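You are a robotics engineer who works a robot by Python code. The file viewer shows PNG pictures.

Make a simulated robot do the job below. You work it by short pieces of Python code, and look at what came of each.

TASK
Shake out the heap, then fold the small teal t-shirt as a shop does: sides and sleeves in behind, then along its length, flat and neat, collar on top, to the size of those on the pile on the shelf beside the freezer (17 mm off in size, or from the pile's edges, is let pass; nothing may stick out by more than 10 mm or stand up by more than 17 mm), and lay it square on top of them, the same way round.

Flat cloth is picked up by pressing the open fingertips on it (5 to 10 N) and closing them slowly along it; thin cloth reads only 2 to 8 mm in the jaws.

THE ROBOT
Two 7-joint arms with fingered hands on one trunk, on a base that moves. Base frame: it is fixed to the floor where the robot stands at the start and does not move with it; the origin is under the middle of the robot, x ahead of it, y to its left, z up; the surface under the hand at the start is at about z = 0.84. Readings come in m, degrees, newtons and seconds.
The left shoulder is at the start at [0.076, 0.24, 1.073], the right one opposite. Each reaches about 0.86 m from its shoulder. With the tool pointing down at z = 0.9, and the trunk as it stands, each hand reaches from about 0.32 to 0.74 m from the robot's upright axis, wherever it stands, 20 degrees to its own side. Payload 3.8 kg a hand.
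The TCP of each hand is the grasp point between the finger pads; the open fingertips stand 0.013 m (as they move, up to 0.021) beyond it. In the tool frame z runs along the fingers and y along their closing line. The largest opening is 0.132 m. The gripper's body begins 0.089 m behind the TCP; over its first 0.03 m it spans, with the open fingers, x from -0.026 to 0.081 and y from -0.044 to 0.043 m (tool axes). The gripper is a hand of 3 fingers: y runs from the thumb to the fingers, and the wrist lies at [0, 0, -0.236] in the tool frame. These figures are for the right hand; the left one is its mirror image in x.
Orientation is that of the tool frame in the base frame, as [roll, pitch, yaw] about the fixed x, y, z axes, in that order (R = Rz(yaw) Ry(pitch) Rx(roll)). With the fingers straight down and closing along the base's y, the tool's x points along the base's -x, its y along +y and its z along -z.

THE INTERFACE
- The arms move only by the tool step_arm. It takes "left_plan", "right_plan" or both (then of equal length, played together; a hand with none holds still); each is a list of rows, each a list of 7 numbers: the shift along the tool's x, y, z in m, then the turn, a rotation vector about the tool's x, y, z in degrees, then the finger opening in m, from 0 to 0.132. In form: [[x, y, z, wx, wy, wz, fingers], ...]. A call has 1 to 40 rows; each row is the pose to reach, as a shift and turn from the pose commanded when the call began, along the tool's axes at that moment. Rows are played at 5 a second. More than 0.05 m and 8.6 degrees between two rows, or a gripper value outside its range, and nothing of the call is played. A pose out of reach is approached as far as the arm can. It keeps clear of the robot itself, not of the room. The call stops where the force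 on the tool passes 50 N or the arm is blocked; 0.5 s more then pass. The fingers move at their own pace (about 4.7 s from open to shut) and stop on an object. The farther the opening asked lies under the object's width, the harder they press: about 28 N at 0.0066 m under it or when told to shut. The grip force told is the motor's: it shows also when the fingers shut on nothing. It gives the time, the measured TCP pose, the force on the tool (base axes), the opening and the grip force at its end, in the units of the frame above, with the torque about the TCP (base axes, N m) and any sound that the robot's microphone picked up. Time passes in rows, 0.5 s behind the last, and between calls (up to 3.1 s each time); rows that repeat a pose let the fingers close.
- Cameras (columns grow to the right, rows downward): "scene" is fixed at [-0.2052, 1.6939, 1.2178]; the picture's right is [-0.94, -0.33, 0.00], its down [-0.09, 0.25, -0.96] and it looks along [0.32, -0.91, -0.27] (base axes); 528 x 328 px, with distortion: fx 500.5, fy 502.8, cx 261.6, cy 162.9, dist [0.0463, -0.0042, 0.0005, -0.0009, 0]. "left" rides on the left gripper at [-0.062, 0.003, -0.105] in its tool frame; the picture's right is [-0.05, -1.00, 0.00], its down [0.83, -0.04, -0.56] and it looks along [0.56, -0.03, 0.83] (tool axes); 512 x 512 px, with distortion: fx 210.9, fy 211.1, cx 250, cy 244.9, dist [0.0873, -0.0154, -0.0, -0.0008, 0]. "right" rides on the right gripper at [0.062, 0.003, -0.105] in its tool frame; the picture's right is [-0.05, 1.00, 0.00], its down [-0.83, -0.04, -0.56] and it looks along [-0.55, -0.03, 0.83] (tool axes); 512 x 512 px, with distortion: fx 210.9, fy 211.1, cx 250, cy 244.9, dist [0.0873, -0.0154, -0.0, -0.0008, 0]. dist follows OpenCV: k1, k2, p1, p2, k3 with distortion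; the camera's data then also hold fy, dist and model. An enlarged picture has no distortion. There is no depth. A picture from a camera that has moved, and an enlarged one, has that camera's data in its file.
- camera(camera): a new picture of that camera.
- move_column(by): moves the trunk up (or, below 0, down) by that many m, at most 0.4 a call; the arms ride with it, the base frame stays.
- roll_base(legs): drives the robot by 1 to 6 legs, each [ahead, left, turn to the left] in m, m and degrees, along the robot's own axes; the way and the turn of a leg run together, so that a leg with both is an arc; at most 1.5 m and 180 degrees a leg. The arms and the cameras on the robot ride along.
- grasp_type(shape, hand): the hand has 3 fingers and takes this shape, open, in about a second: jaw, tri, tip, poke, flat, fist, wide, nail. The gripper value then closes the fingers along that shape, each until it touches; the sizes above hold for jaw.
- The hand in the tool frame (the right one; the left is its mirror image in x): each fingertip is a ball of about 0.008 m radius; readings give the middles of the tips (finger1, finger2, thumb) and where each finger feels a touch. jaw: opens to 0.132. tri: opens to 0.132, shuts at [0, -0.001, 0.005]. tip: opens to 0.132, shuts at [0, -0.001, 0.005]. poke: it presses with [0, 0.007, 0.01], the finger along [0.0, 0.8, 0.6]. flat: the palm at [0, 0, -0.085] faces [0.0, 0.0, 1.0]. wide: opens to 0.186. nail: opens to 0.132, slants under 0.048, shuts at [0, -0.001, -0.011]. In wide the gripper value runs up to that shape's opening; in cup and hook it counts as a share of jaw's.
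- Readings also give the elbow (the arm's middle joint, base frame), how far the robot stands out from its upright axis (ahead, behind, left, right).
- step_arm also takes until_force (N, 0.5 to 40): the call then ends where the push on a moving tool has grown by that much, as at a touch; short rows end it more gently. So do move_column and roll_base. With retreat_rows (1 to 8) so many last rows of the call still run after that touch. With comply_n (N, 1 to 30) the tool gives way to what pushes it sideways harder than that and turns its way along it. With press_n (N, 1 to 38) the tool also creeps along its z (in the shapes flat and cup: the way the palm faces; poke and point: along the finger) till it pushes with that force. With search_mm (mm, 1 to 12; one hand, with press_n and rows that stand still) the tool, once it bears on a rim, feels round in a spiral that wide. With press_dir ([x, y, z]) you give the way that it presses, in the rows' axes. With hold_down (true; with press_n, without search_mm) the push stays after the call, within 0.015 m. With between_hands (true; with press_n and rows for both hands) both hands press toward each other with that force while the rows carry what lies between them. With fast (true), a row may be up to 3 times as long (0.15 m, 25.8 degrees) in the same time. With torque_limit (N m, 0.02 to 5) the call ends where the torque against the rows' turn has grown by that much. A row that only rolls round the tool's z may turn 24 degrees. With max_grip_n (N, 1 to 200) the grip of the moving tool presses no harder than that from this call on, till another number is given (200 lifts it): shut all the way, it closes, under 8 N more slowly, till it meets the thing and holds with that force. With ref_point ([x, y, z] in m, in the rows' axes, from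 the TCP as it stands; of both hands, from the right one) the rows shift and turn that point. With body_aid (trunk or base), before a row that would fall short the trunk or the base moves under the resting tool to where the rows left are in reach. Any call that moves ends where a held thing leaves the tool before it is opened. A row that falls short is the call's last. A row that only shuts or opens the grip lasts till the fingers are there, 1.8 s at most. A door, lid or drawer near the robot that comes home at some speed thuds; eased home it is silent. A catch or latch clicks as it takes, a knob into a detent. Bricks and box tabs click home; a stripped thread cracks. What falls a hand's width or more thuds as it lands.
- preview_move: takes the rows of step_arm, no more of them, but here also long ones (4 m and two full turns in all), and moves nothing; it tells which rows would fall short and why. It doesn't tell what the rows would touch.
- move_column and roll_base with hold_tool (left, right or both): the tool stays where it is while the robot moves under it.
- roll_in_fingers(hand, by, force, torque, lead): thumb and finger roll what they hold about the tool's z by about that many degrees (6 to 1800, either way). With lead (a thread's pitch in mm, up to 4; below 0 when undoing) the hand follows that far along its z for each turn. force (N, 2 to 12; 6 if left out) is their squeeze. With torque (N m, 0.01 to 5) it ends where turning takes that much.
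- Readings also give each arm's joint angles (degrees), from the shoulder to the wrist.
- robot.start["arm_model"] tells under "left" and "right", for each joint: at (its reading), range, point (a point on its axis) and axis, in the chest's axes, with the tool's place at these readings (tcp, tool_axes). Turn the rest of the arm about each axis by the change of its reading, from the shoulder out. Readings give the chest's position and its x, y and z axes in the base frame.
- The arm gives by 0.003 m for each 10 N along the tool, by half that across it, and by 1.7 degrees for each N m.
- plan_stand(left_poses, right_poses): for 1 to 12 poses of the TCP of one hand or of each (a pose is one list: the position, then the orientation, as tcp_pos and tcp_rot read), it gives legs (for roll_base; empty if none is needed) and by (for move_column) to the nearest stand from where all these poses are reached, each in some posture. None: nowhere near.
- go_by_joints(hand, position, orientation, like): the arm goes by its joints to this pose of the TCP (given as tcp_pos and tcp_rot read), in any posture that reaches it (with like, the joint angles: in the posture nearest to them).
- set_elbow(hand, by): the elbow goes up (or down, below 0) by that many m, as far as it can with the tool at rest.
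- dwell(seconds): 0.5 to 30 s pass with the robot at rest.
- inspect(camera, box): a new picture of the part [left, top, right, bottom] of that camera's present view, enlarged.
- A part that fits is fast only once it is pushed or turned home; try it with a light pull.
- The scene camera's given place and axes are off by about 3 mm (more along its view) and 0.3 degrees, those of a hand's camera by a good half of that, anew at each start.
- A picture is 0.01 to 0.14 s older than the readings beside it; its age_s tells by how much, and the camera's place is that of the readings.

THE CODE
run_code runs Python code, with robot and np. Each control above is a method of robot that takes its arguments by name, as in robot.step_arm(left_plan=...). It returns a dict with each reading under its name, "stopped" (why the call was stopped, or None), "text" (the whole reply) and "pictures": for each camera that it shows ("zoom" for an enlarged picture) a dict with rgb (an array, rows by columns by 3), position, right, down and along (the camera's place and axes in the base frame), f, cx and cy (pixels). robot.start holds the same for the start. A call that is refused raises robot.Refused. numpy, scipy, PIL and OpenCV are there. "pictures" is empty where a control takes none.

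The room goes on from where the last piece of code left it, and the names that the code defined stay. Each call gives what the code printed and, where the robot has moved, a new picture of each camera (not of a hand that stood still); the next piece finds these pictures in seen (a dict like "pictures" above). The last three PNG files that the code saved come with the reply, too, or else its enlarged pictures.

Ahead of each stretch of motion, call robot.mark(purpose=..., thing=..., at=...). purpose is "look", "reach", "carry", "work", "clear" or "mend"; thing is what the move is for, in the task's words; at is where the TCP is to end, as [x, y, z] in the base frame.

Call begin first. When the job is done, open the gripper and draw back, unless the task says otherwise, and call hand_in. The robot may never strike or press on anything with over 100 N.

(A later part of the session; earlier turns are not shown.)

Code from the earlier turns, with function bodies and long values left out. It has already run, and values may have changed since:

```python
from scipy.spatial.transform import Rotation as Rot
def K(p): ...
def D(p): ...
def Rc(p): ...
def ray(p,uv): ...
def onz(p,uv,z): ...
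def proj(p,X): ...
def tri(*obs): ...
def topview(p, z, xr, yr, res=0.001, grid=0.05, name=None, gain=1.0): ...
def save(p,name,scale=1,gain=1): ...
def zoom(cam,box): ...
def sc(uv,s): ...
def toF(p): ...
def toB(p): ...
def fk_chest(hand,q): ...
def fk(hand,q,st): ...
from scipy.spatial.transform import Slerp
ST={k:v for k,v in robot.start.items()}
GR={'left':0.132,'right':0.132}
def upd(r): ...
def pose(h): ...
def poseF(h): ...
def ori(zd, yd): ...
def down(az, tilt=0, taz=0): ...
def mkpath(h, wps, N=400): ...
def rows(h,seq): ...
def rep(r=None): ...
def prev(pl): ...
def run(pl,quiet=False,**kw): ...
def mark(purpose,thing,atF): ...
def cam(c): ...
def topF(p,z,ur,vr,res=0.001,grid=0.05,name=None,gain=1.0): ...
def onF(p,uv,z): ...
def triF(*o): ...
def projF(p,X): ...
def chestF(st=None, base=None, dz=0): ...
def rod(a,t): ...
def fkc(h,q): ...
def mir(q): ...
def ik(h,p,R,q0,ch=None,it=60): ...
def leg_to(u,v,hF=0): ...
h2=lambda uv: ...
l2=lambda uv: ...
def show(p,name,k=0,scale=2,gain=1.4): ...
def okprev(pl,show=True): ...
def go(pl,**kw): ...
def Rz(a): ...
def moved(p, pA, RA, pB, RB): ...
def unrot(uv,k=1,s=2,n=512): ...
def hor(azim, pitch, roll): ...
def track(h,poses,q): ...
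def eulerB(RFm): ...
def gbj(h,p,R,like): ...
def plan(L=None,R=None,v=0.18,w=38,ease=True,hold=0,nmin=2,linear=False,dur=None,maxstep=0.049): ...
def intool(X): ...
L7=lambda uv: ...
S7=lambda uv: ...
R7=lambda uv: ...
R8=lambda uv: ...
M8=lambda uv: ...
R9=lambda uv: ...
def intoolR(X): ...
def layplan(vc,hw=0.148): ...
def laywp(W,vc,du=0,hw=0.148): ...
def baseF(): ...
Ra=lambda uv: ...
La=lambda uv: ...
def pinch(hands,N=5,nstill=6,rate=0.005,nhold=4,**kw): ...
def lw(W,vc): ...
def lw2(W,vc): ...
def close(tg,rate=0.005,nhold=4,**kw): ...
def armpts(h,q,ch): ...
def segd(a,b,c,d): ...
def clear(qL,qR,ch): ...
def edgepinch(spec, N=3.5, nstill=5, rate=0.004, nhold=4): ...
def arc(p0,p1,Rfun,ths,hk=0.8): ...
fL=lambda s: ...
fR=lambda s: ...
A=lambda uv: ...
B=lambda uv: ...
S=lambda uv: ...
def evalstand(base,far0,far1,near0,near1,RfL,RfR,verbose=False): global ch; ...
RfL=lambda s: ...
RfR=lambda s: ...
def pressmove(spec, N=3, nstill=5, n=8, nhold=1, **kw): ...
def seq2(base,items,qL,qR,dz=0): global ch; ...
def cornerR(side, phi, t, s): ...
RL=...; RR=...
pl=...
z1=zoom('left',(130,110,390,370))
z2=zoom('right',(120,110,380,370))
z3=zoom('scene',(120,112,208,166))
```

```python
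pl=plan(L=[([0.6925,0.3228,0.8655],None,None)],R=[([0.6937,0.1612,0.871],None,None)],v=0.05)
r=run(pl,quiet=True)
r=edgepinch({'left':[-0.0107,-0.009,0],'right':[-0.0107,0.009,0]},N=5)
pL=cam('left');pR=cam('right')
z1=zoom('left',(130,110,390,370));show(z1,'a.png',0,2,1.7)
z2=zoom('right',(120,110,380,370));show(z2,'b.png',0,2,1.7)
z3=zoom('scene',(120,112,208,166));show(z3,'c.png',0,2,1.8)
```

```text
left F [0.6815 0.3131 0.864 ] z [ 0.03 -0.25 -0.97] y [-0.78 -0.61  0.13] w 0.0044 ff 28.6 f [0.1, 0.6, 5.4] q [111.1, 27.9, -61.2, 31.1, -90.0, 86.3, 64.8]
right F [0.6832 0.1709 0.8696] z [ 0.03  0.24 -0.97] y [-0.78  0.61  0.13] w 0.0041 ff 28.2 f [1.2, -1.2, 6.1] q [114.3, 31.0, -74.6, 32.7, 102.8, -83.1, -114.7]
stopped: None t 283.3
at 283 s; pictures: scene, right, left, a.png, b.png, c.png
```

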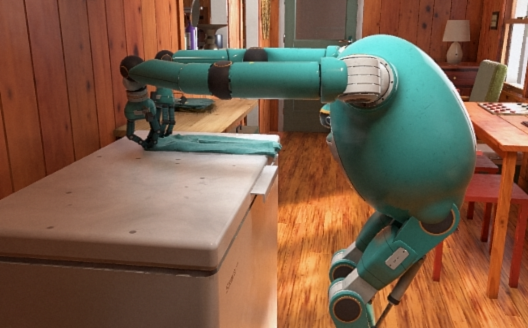

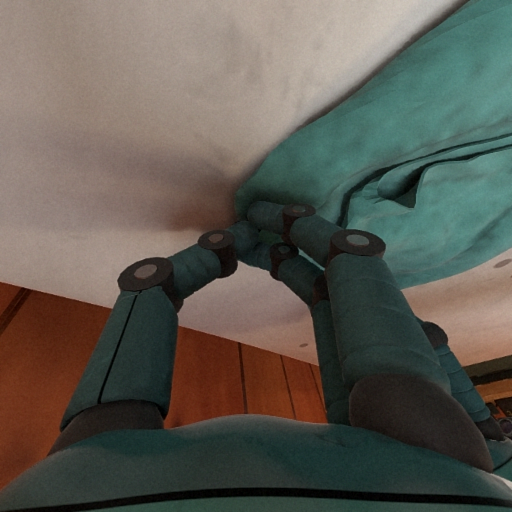

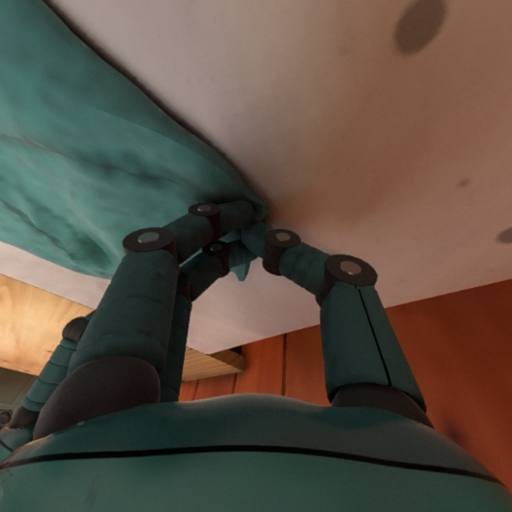

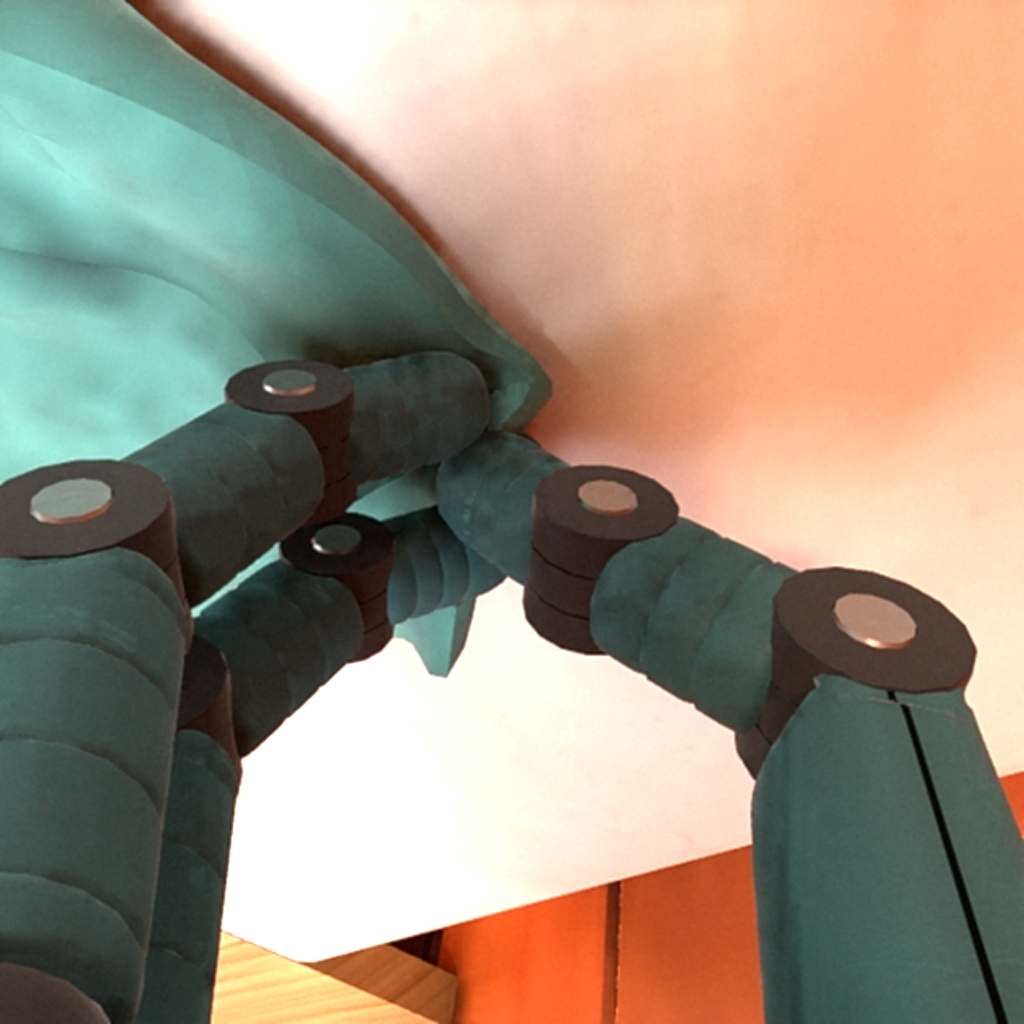

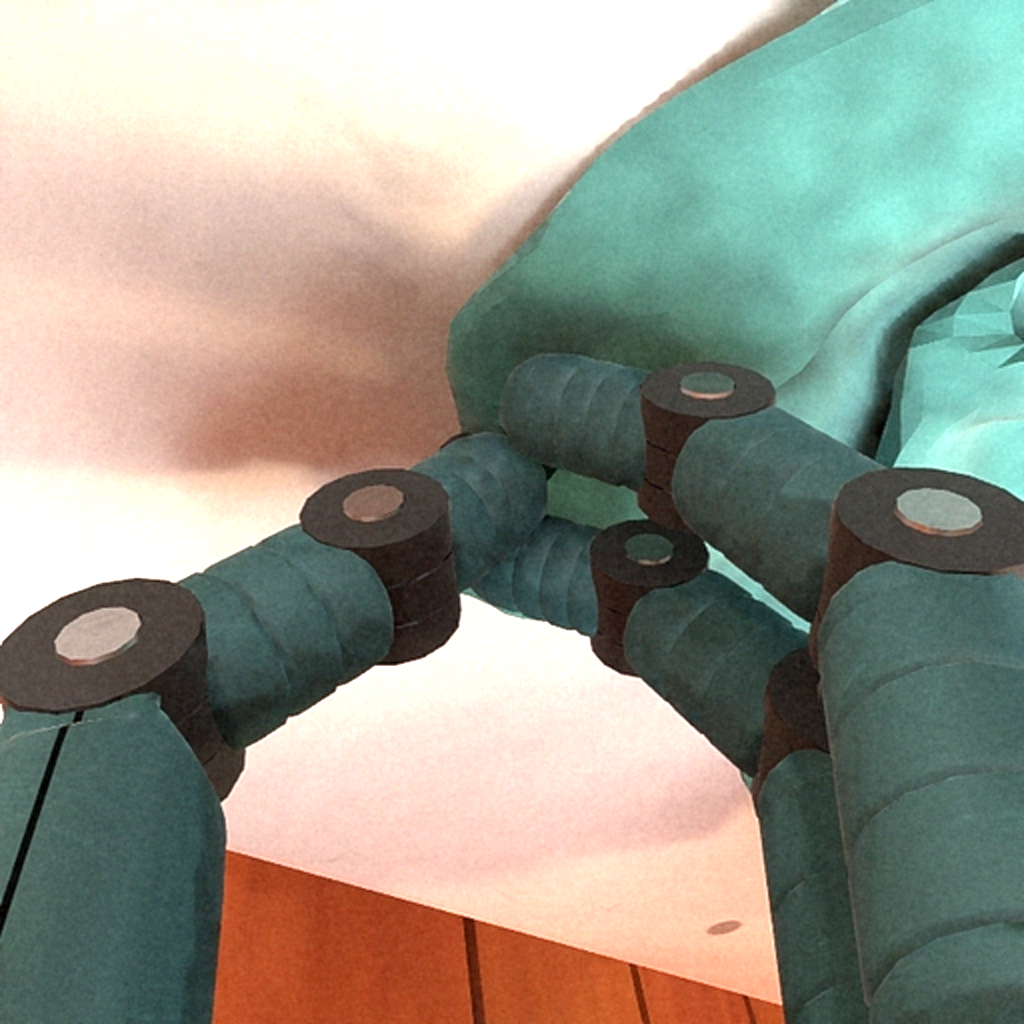

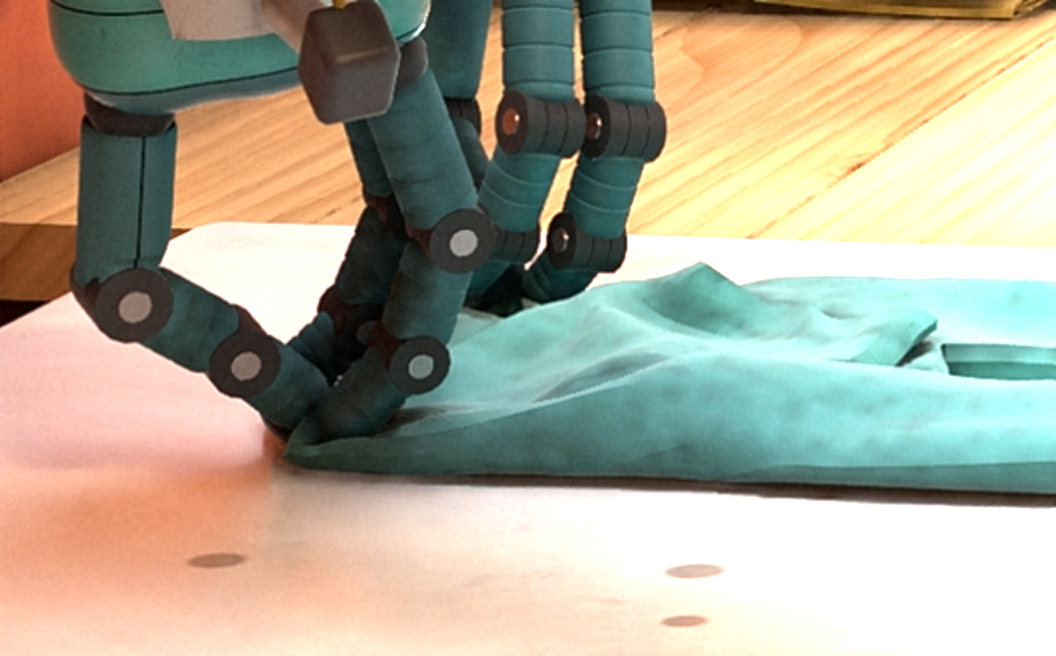

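```python
pl0,Rl=poseF('left');pr0,Rr=poseF('right')
mark('work','fold the t-shirt along its length',[0.29,0.318,0.88])
d=np.array([-0.012,0,0.035])
pl=plan(L=[(pl0+d*[0.1,0,0.35],Rl,0),(pl0+d,Rl,0)],R=[(pr0+d*[0.1,0,0.35],Rr,0),(pr0+d,Rr,0)],v=0.06)
r=go(pl)
pL=cam('left');pR=cam('right')
z1=zoom('left',(130,110,390,370));show(z1,'a.png',0,2,1.7)
z2=zoom('right',(120,110,380,370));show(z2,'b.png',0,2,1.7)
z3=zoom('scene',(120,105,208,160));show(z3,'c.png',0,2,1.8)
```

```text
left F [0.6701 0.3135 0.897 ] z [ 0.03 -0.25 -0.97] y [-0.78 -0.61  0.13] w 0.003 ff 28.0 f [0.0, -0.1, 1.1] q [111.9, 32.6, -60.6, 40.6, -89.2, 89.0, 70.7]
right F [0.6711 0.1712 0.9023] z [ 0.03  0.24 -0.97] y [-0.78  0.61  0.13] w 0.0019 ff 28.1 f [0.3, -0.5, 0.3] q [115.9, 35.6, -73.3, 41.5, 102.5, -85.2, -109.3]
stopped: None t 285.0
at 285 s; pictures: scene, right, left, a.png, b.png, c.png
```

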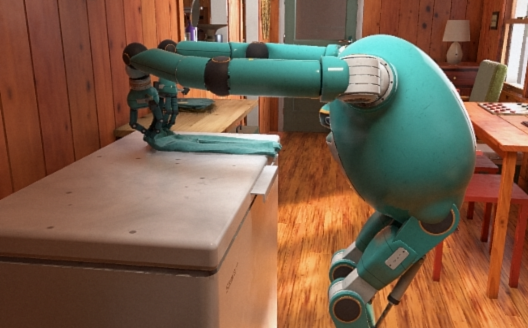

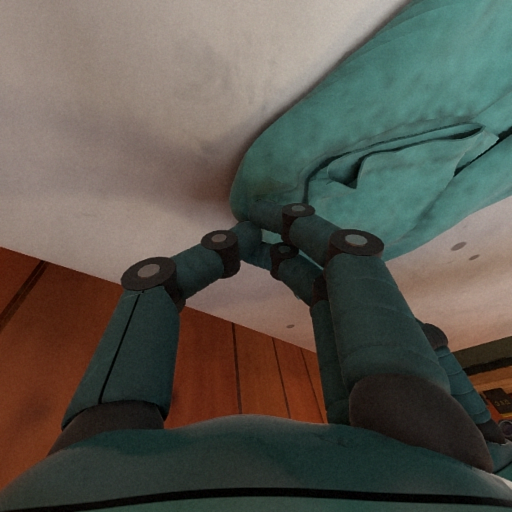

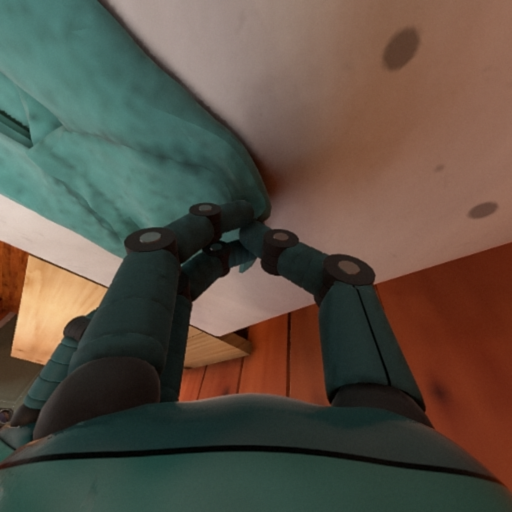

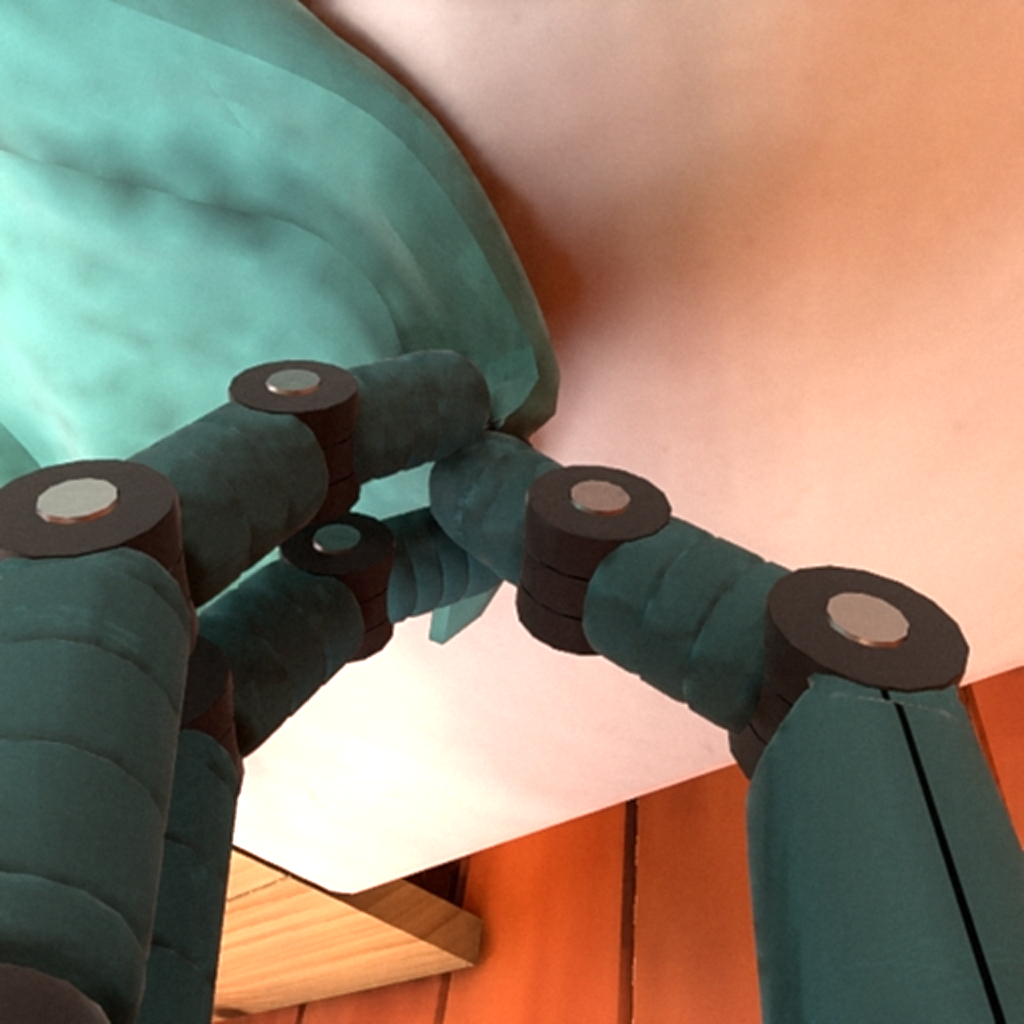

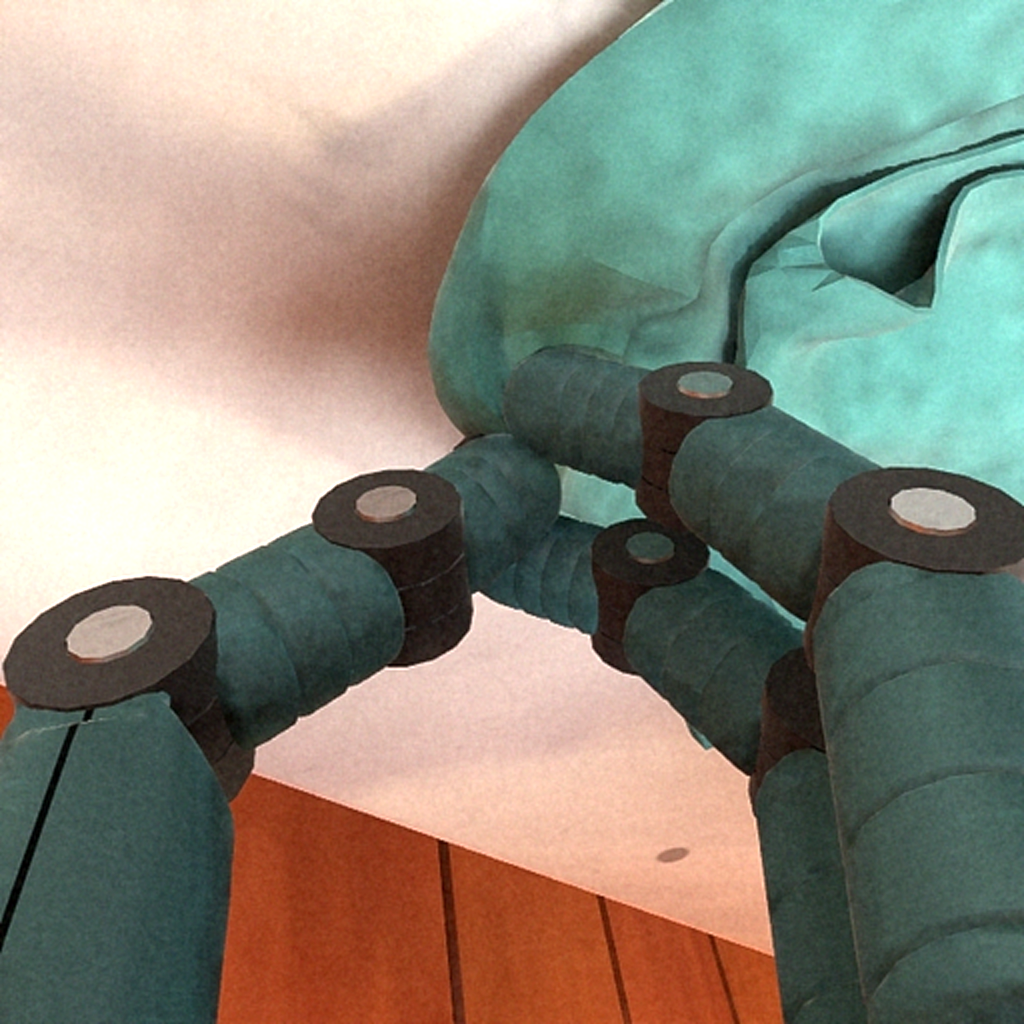

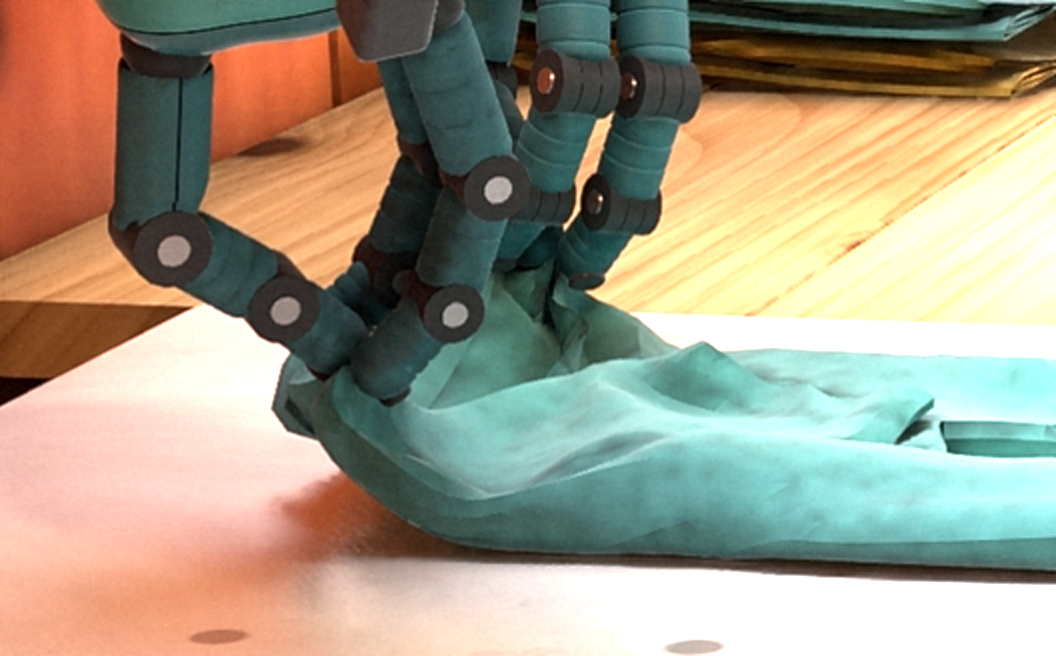

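```python
def slerpR(R0,R1,s): return Slerp([0,1],Rot.from_matrix(np.array([R0,R1])))([s]).as_matrix()[0]
pl0,Rl=poseF('left');pr0,Rr=poseF('right')
Rp=down(180,38,0)
wp=[(0.640,0.066,0.25),(0.600,0.105,0.5),(0.548,0.155,0.75),(0.505,0.187,0.92),(0.475,0.196,1.0)]
Lw=[([u,0.3135+0.0055*min(1,s*1.5),0.864+h],slerpR(Rl,Rp,s),0) for u,h,s in wp]
Rw=[([u+0.001,0.171-0.003*min(1,s*1.5),0.8695+h],slerpR(Rr,Rp,s),0) for u,h,s in wp]
pl=plan(L=Lw,R=Rw,v=0.10,w=25)
r=go(pl)
pL=cam('left');pR=cam('right')
z3=zoom('scene',(150,50,310,180));show(z3,'c.png',0,2,1.6)
```

```text
left F [0.5305 0.319  1.0349] z [ 0.51 -0.01 -0.86] y [-0.85 -0.13 -0.51] w 0.003 ff 28.2 f [-0.5, -0.5, 0.2] q [120.5, 55.8, -61.8, 111.1, -102.7, 97.1, 87.4]
right F [0.532  0.1675 1.0387] z [ 0.51  0.01 -0.86] y [-0.85  0.14 -0.51] w 0.0 ff 27.7 f [-0.2, -1.0, -0.1] q [132.0, 60.1, -76.6, 111.4, 83.5, -87.3, -90.6]
stopped: stopped in row 12 (right hand): the held thing left the tool; the commanded pose is now the measured one t 287.7
at 288 s; pictures: scene, right, left, c.png
```

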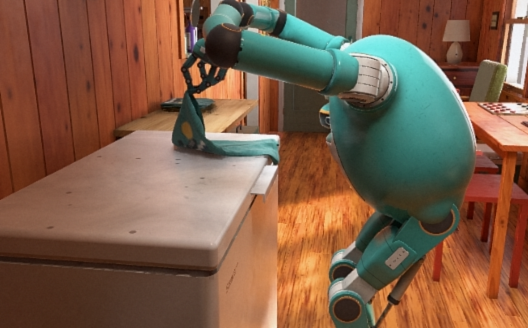

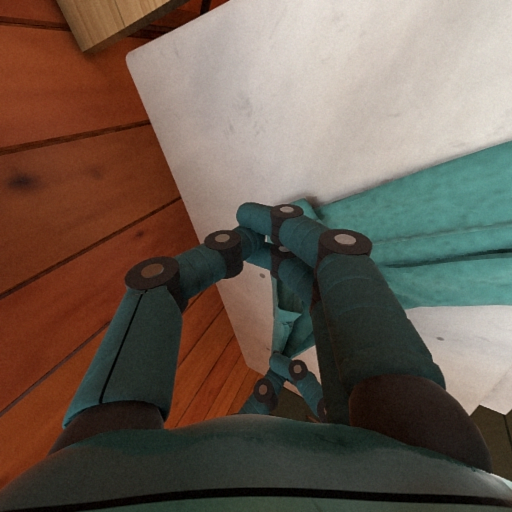

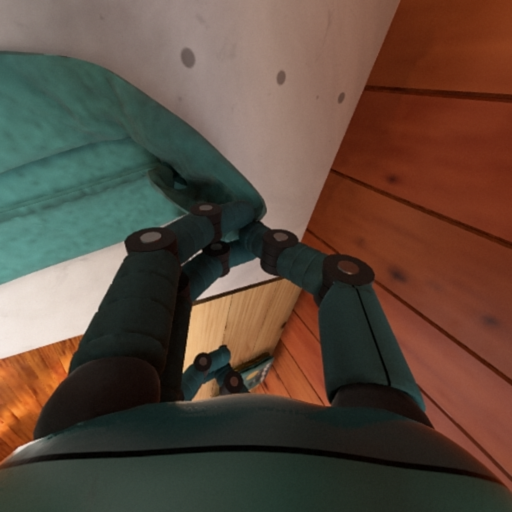

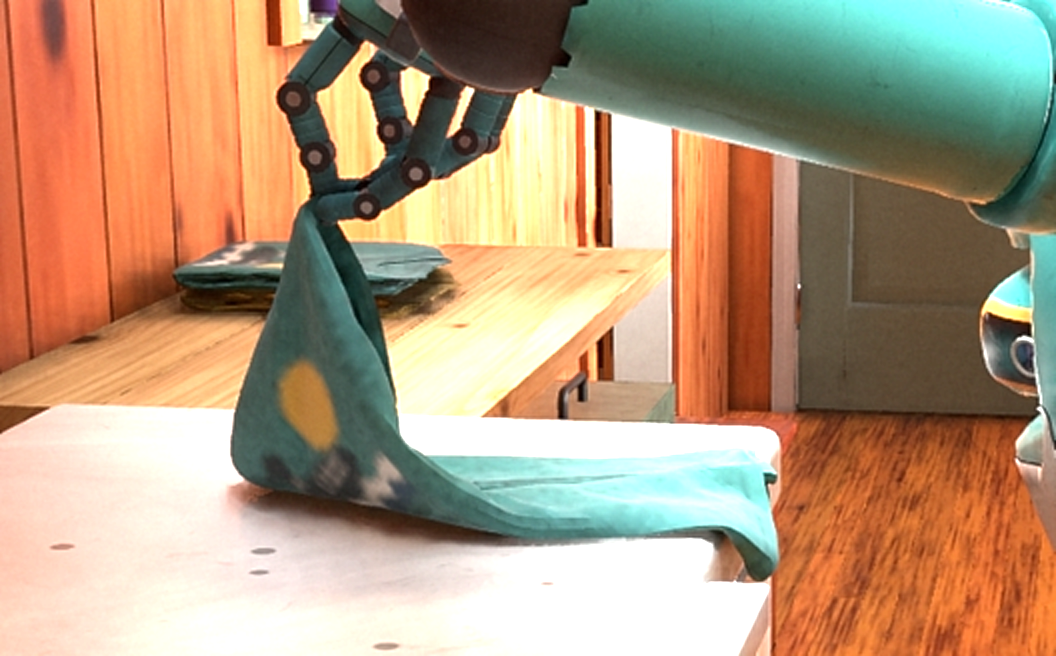

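```python
z1=zoom('left',(0,20,320,340));show(z1,'a.png',0,2,1.5)
z2=zoom('right',(210,110,512,412));show(z2,'b.png',0,2,1.5)
z3=zoom('scene',(165,80,295,180));show(z3,'c.png',0,2,1.6)
```

```text
at 289 s; pictures: a.png, b.png, c.png
```

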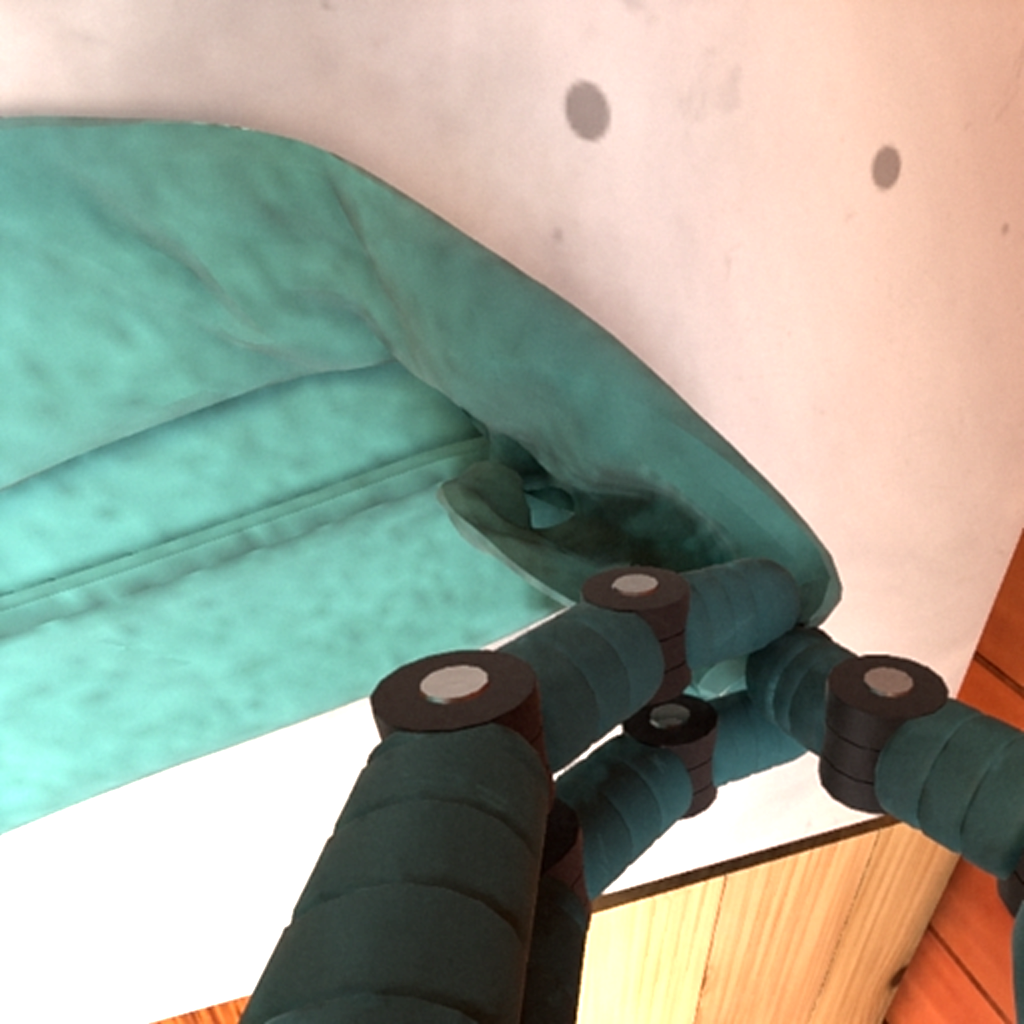

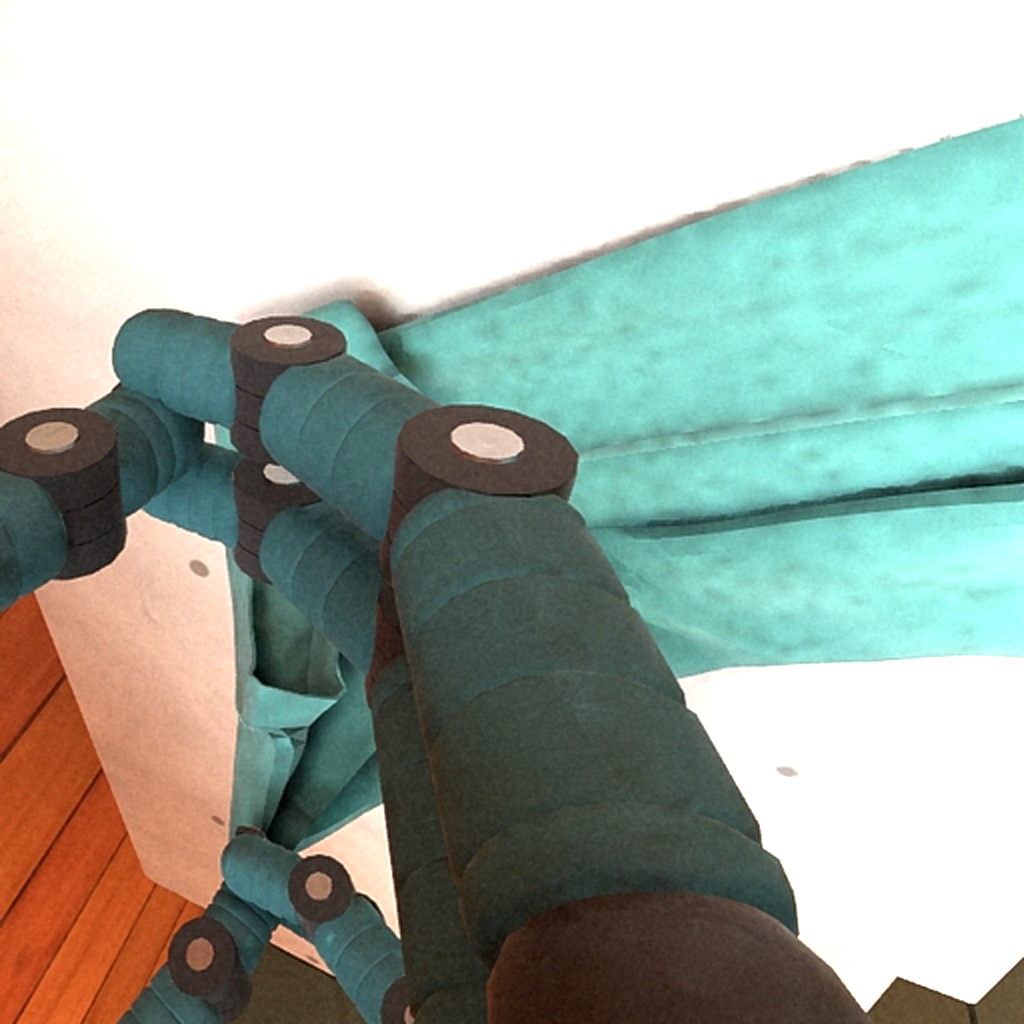

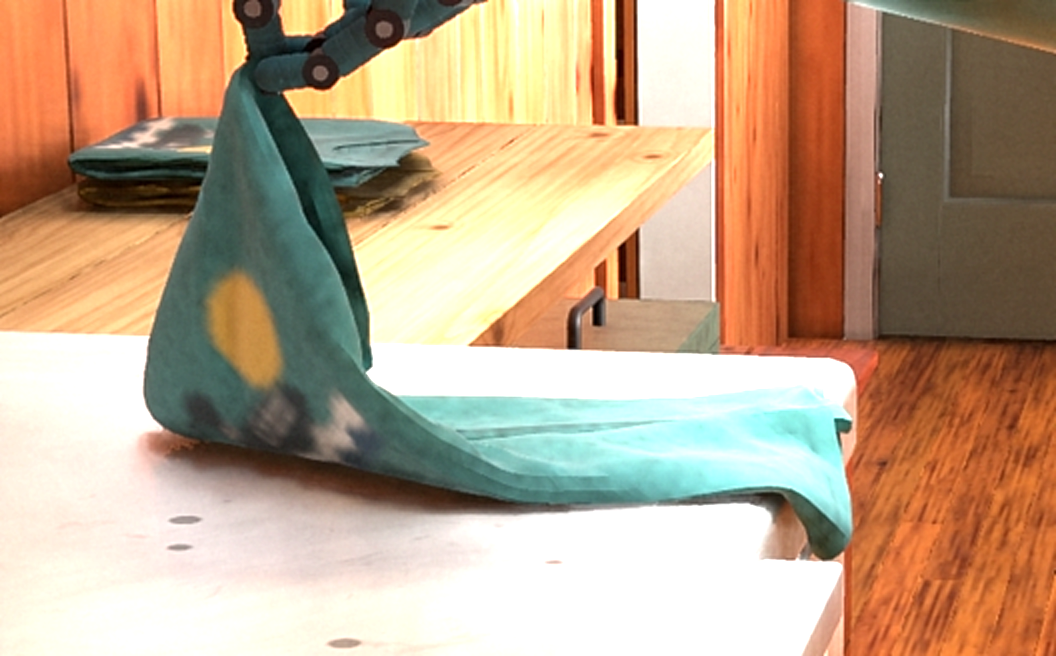

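```python
mark('mend','right shoulder corner of the t-shirt',[0.53,0.15,1.02])
pr0,Rr=poseF('right');GR['right']=0.0
pl=plan(R=[(pr0+[0,-0.025,-0.01],down(180,15,0),0.06)],v=0.05,hold=1)
r=go(pl)
pL=cam('left');pR=cam('right')
z2=zoom('right',(140,110,420,390));show(z2,'b.png',0,2,1.3)
topF(pR,0.8595,(0.24,0.74),(0.08,0.42),0.0005,0.02,'a.png',1.1)
```

```text
left F [0.5309 0.3192 1.0345] z [ 0.51 -0.01 -0.86] y [-0.85 -0.13 -0.5 ] w 0.003 ff 27.8 f [-0.6, -0.1, 0.1] q [120.5, 55.8, -61.7, 110.9, -102.4, 97.1, 87.3]
right F [0.5326 0.1426 1.0285] z [ 0.26  0.   -0.97] y [-0.97 -0.   -0.26] w 0.0596 ff 0.1 f [-0.1, -0.1, 0.3] q [129.7, 59.5, -75.1, 98.8, 97.0, -92.5, -111.0]
stopped: None t 292.0
at 292 s; pictures: scene, right, b.png, a.png
```

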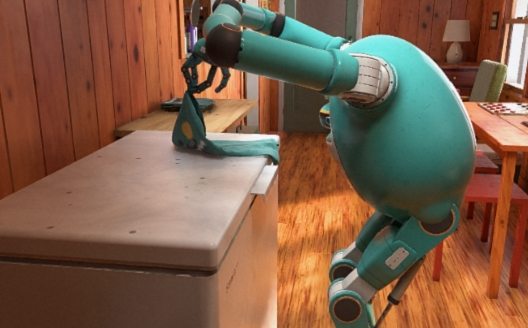

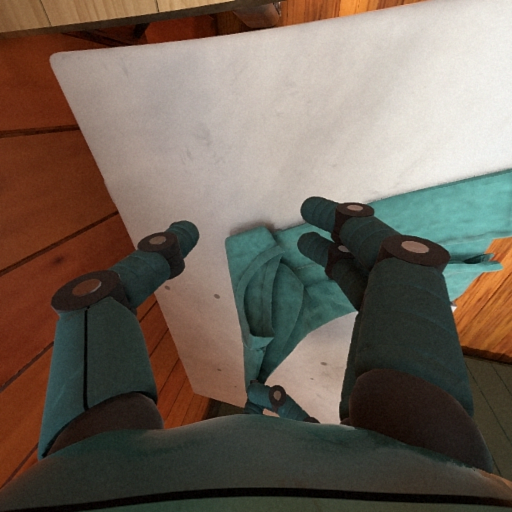

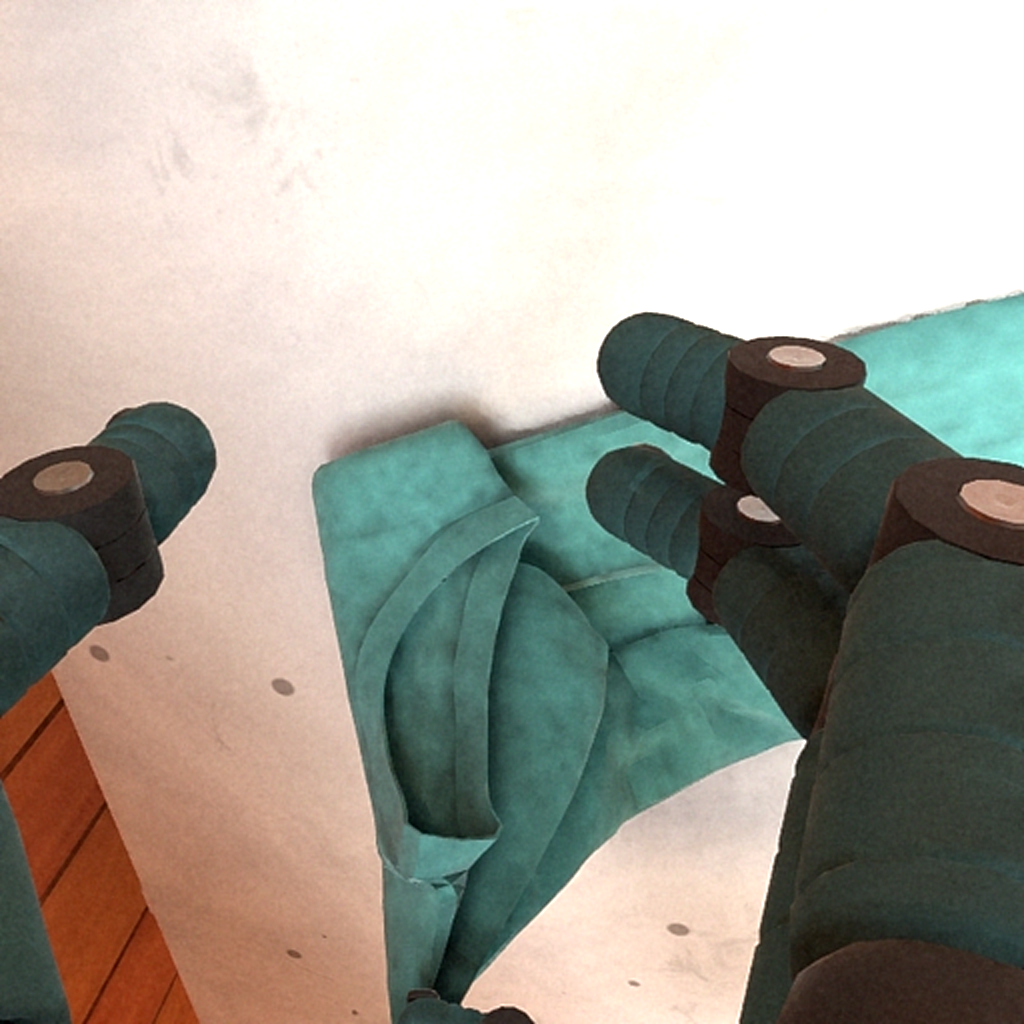

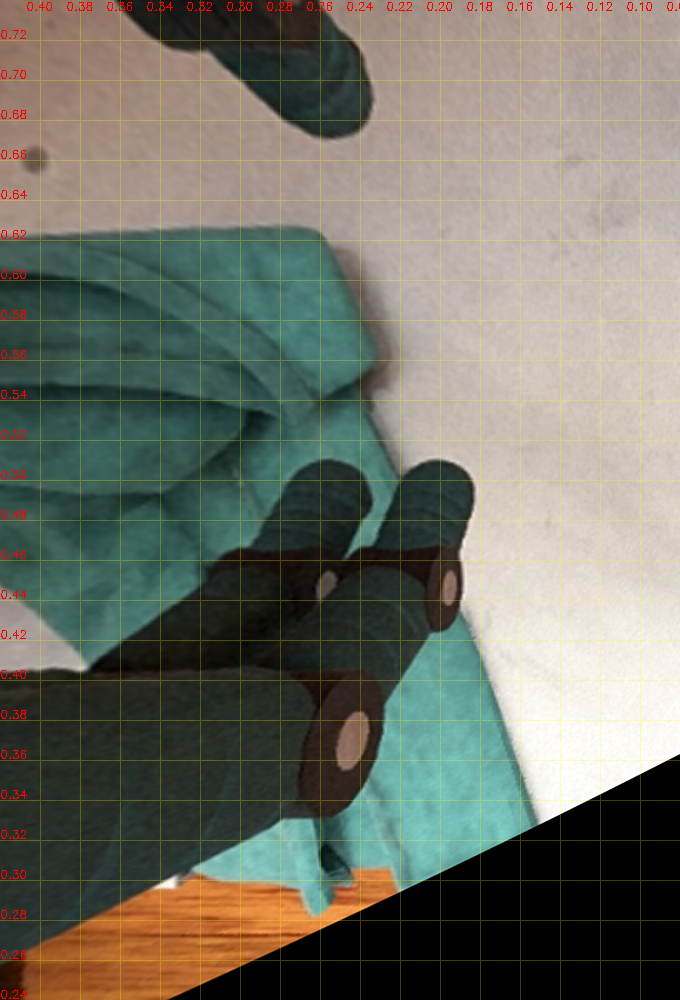

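```python
z1=zoom('left',(100,120,220,240));show(z1,'a.png',0,2,1.5)
z3=zoom('scene',(165,100,245,160));show(z3,'c.png',0,2,1.6)
z2b=zoom('right',(205,205,325,325));show(z2b,'b.png',0,2,1.3)
print(z1['rgb'].shape,z3['rgb'].shape,z2b['rgb'].shape)
```

```text
(512, 512, 3) (328, 528, 3) (512, 512, 3)
at 292 s; pictures: a.png, c.png, b.png
```

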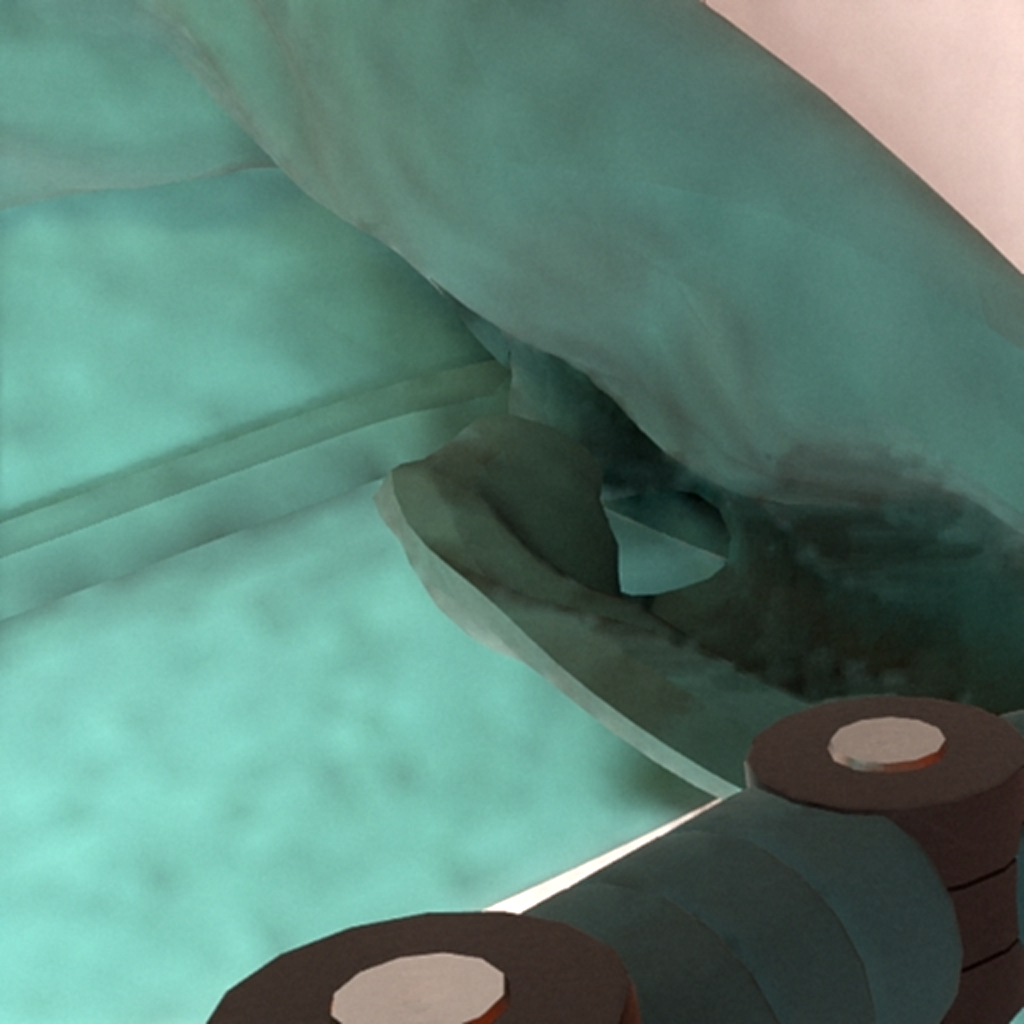

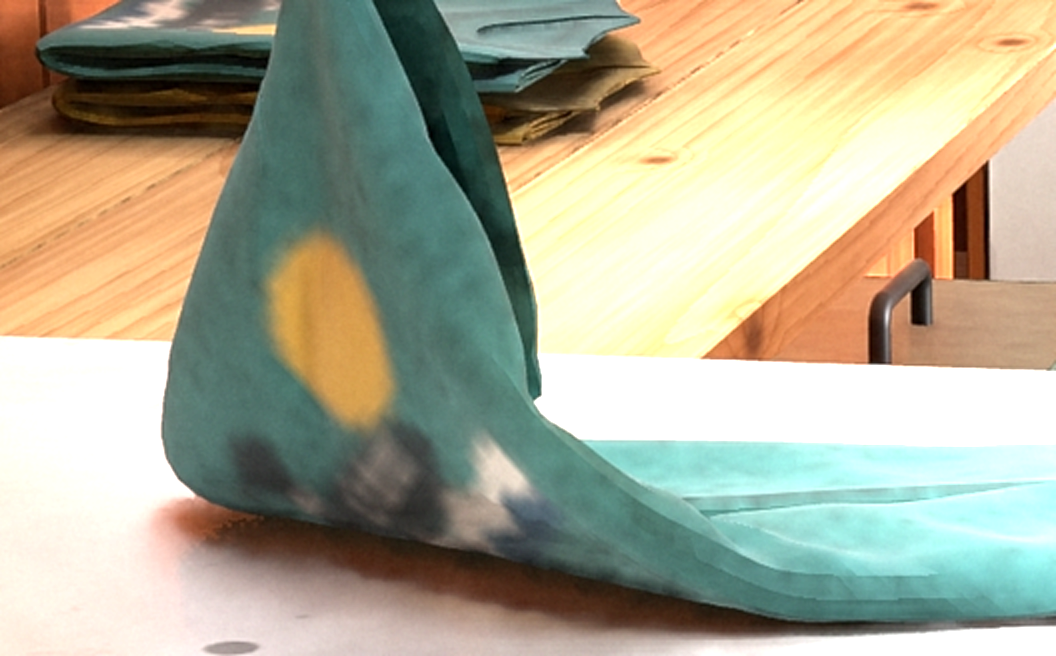

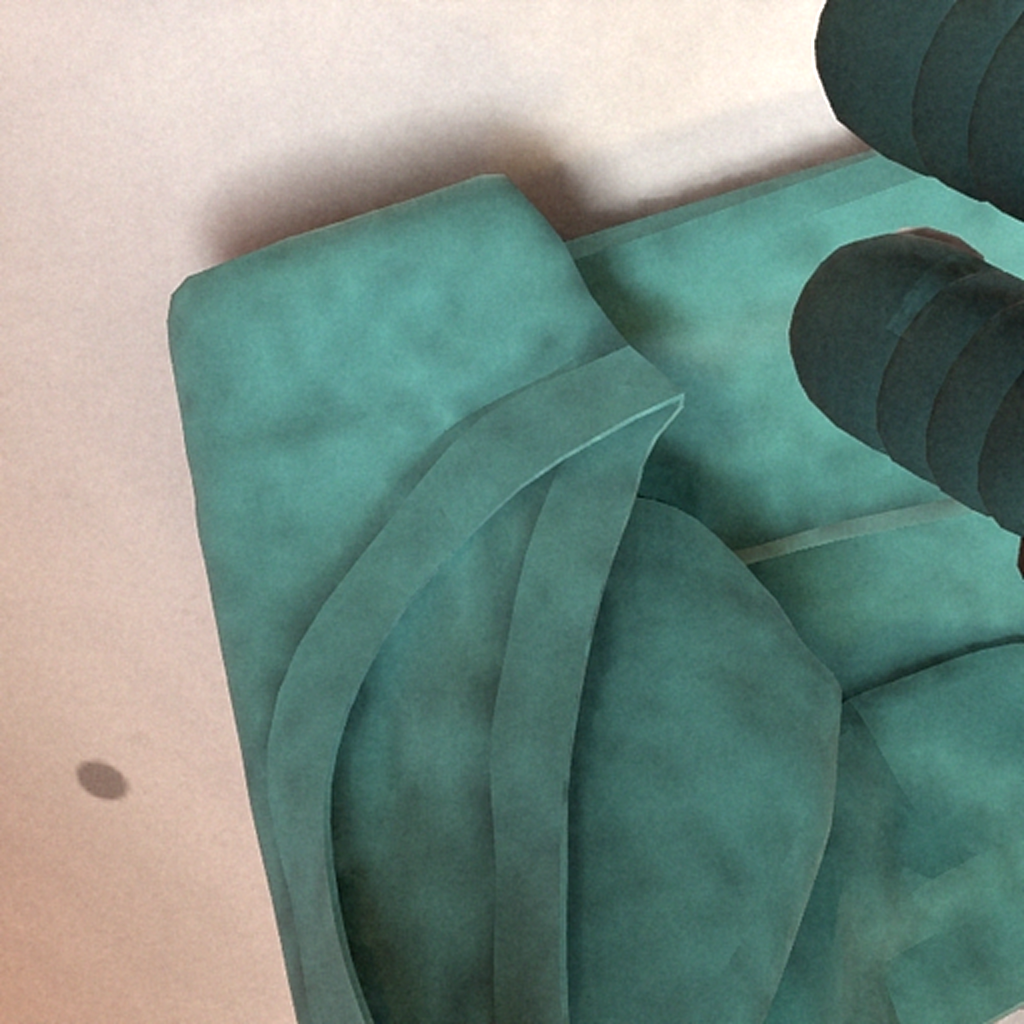

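```python
mark('mend','lay the collar half of the t-shirt back',[0.668,0.452,0.873])
pl0,Rl=poseF('left');pr0,Rr=poseF('right')
Rz22=Rot.from_euler('z',18,degrees=True).as_matrix()
Re=Rz22@cornerR(1,30,14,0)
pl=plan(L=[([0.560,0.372,1.008],slerpR(Rl,Re,0.3),0),([0.608,0.425,0.950],slerpR(Rl,Re,0.65),0),([0.648,0.448,0.897],slerpR(Rl,Re,0.92),0),([0.666,0.452,0.874],Re,0)],v=0.09,w=25,hold=1)
r=go(pl)
pL=cam('left');pR=cam('right')
topF(pR,0.8595,(0.24,0.80),(0.08,0.56),0.0006,0.02,'a.png',1.1)
z2=zoom('right',(140,150,420,430));show(z2,'b.png',0,2,1.3)
z3=zoom('scene',(120,105,300,195));show(z3,'c.png',0,2,1.5)
```

```text
left F [0.667  0.4519 0.8749] z [ 0.19 -0.16 -0.97] y [-0.67 -0.74 -0.01] w 0.0026 ff 28.0 f [-0.1, -0.2, 0.8] q [101.5, 54.4, -59.9, 66.2, -94.0, 82.4, 80.9]
right F [0.5324 0.1426 1.0285] z [ 0.26  0.   -0.97] y [-0.97 -0.   -0.26] w 0.0596 ff 0.1 f [-0.3, -0.5, 0.2] q [129.7, 59.5, -75.1, 98.9, 97.0, -92.5, -111.0]
stopped: None t 295.9
at 296 s; pictures: scene, left, a.png, b.png, c.png
```

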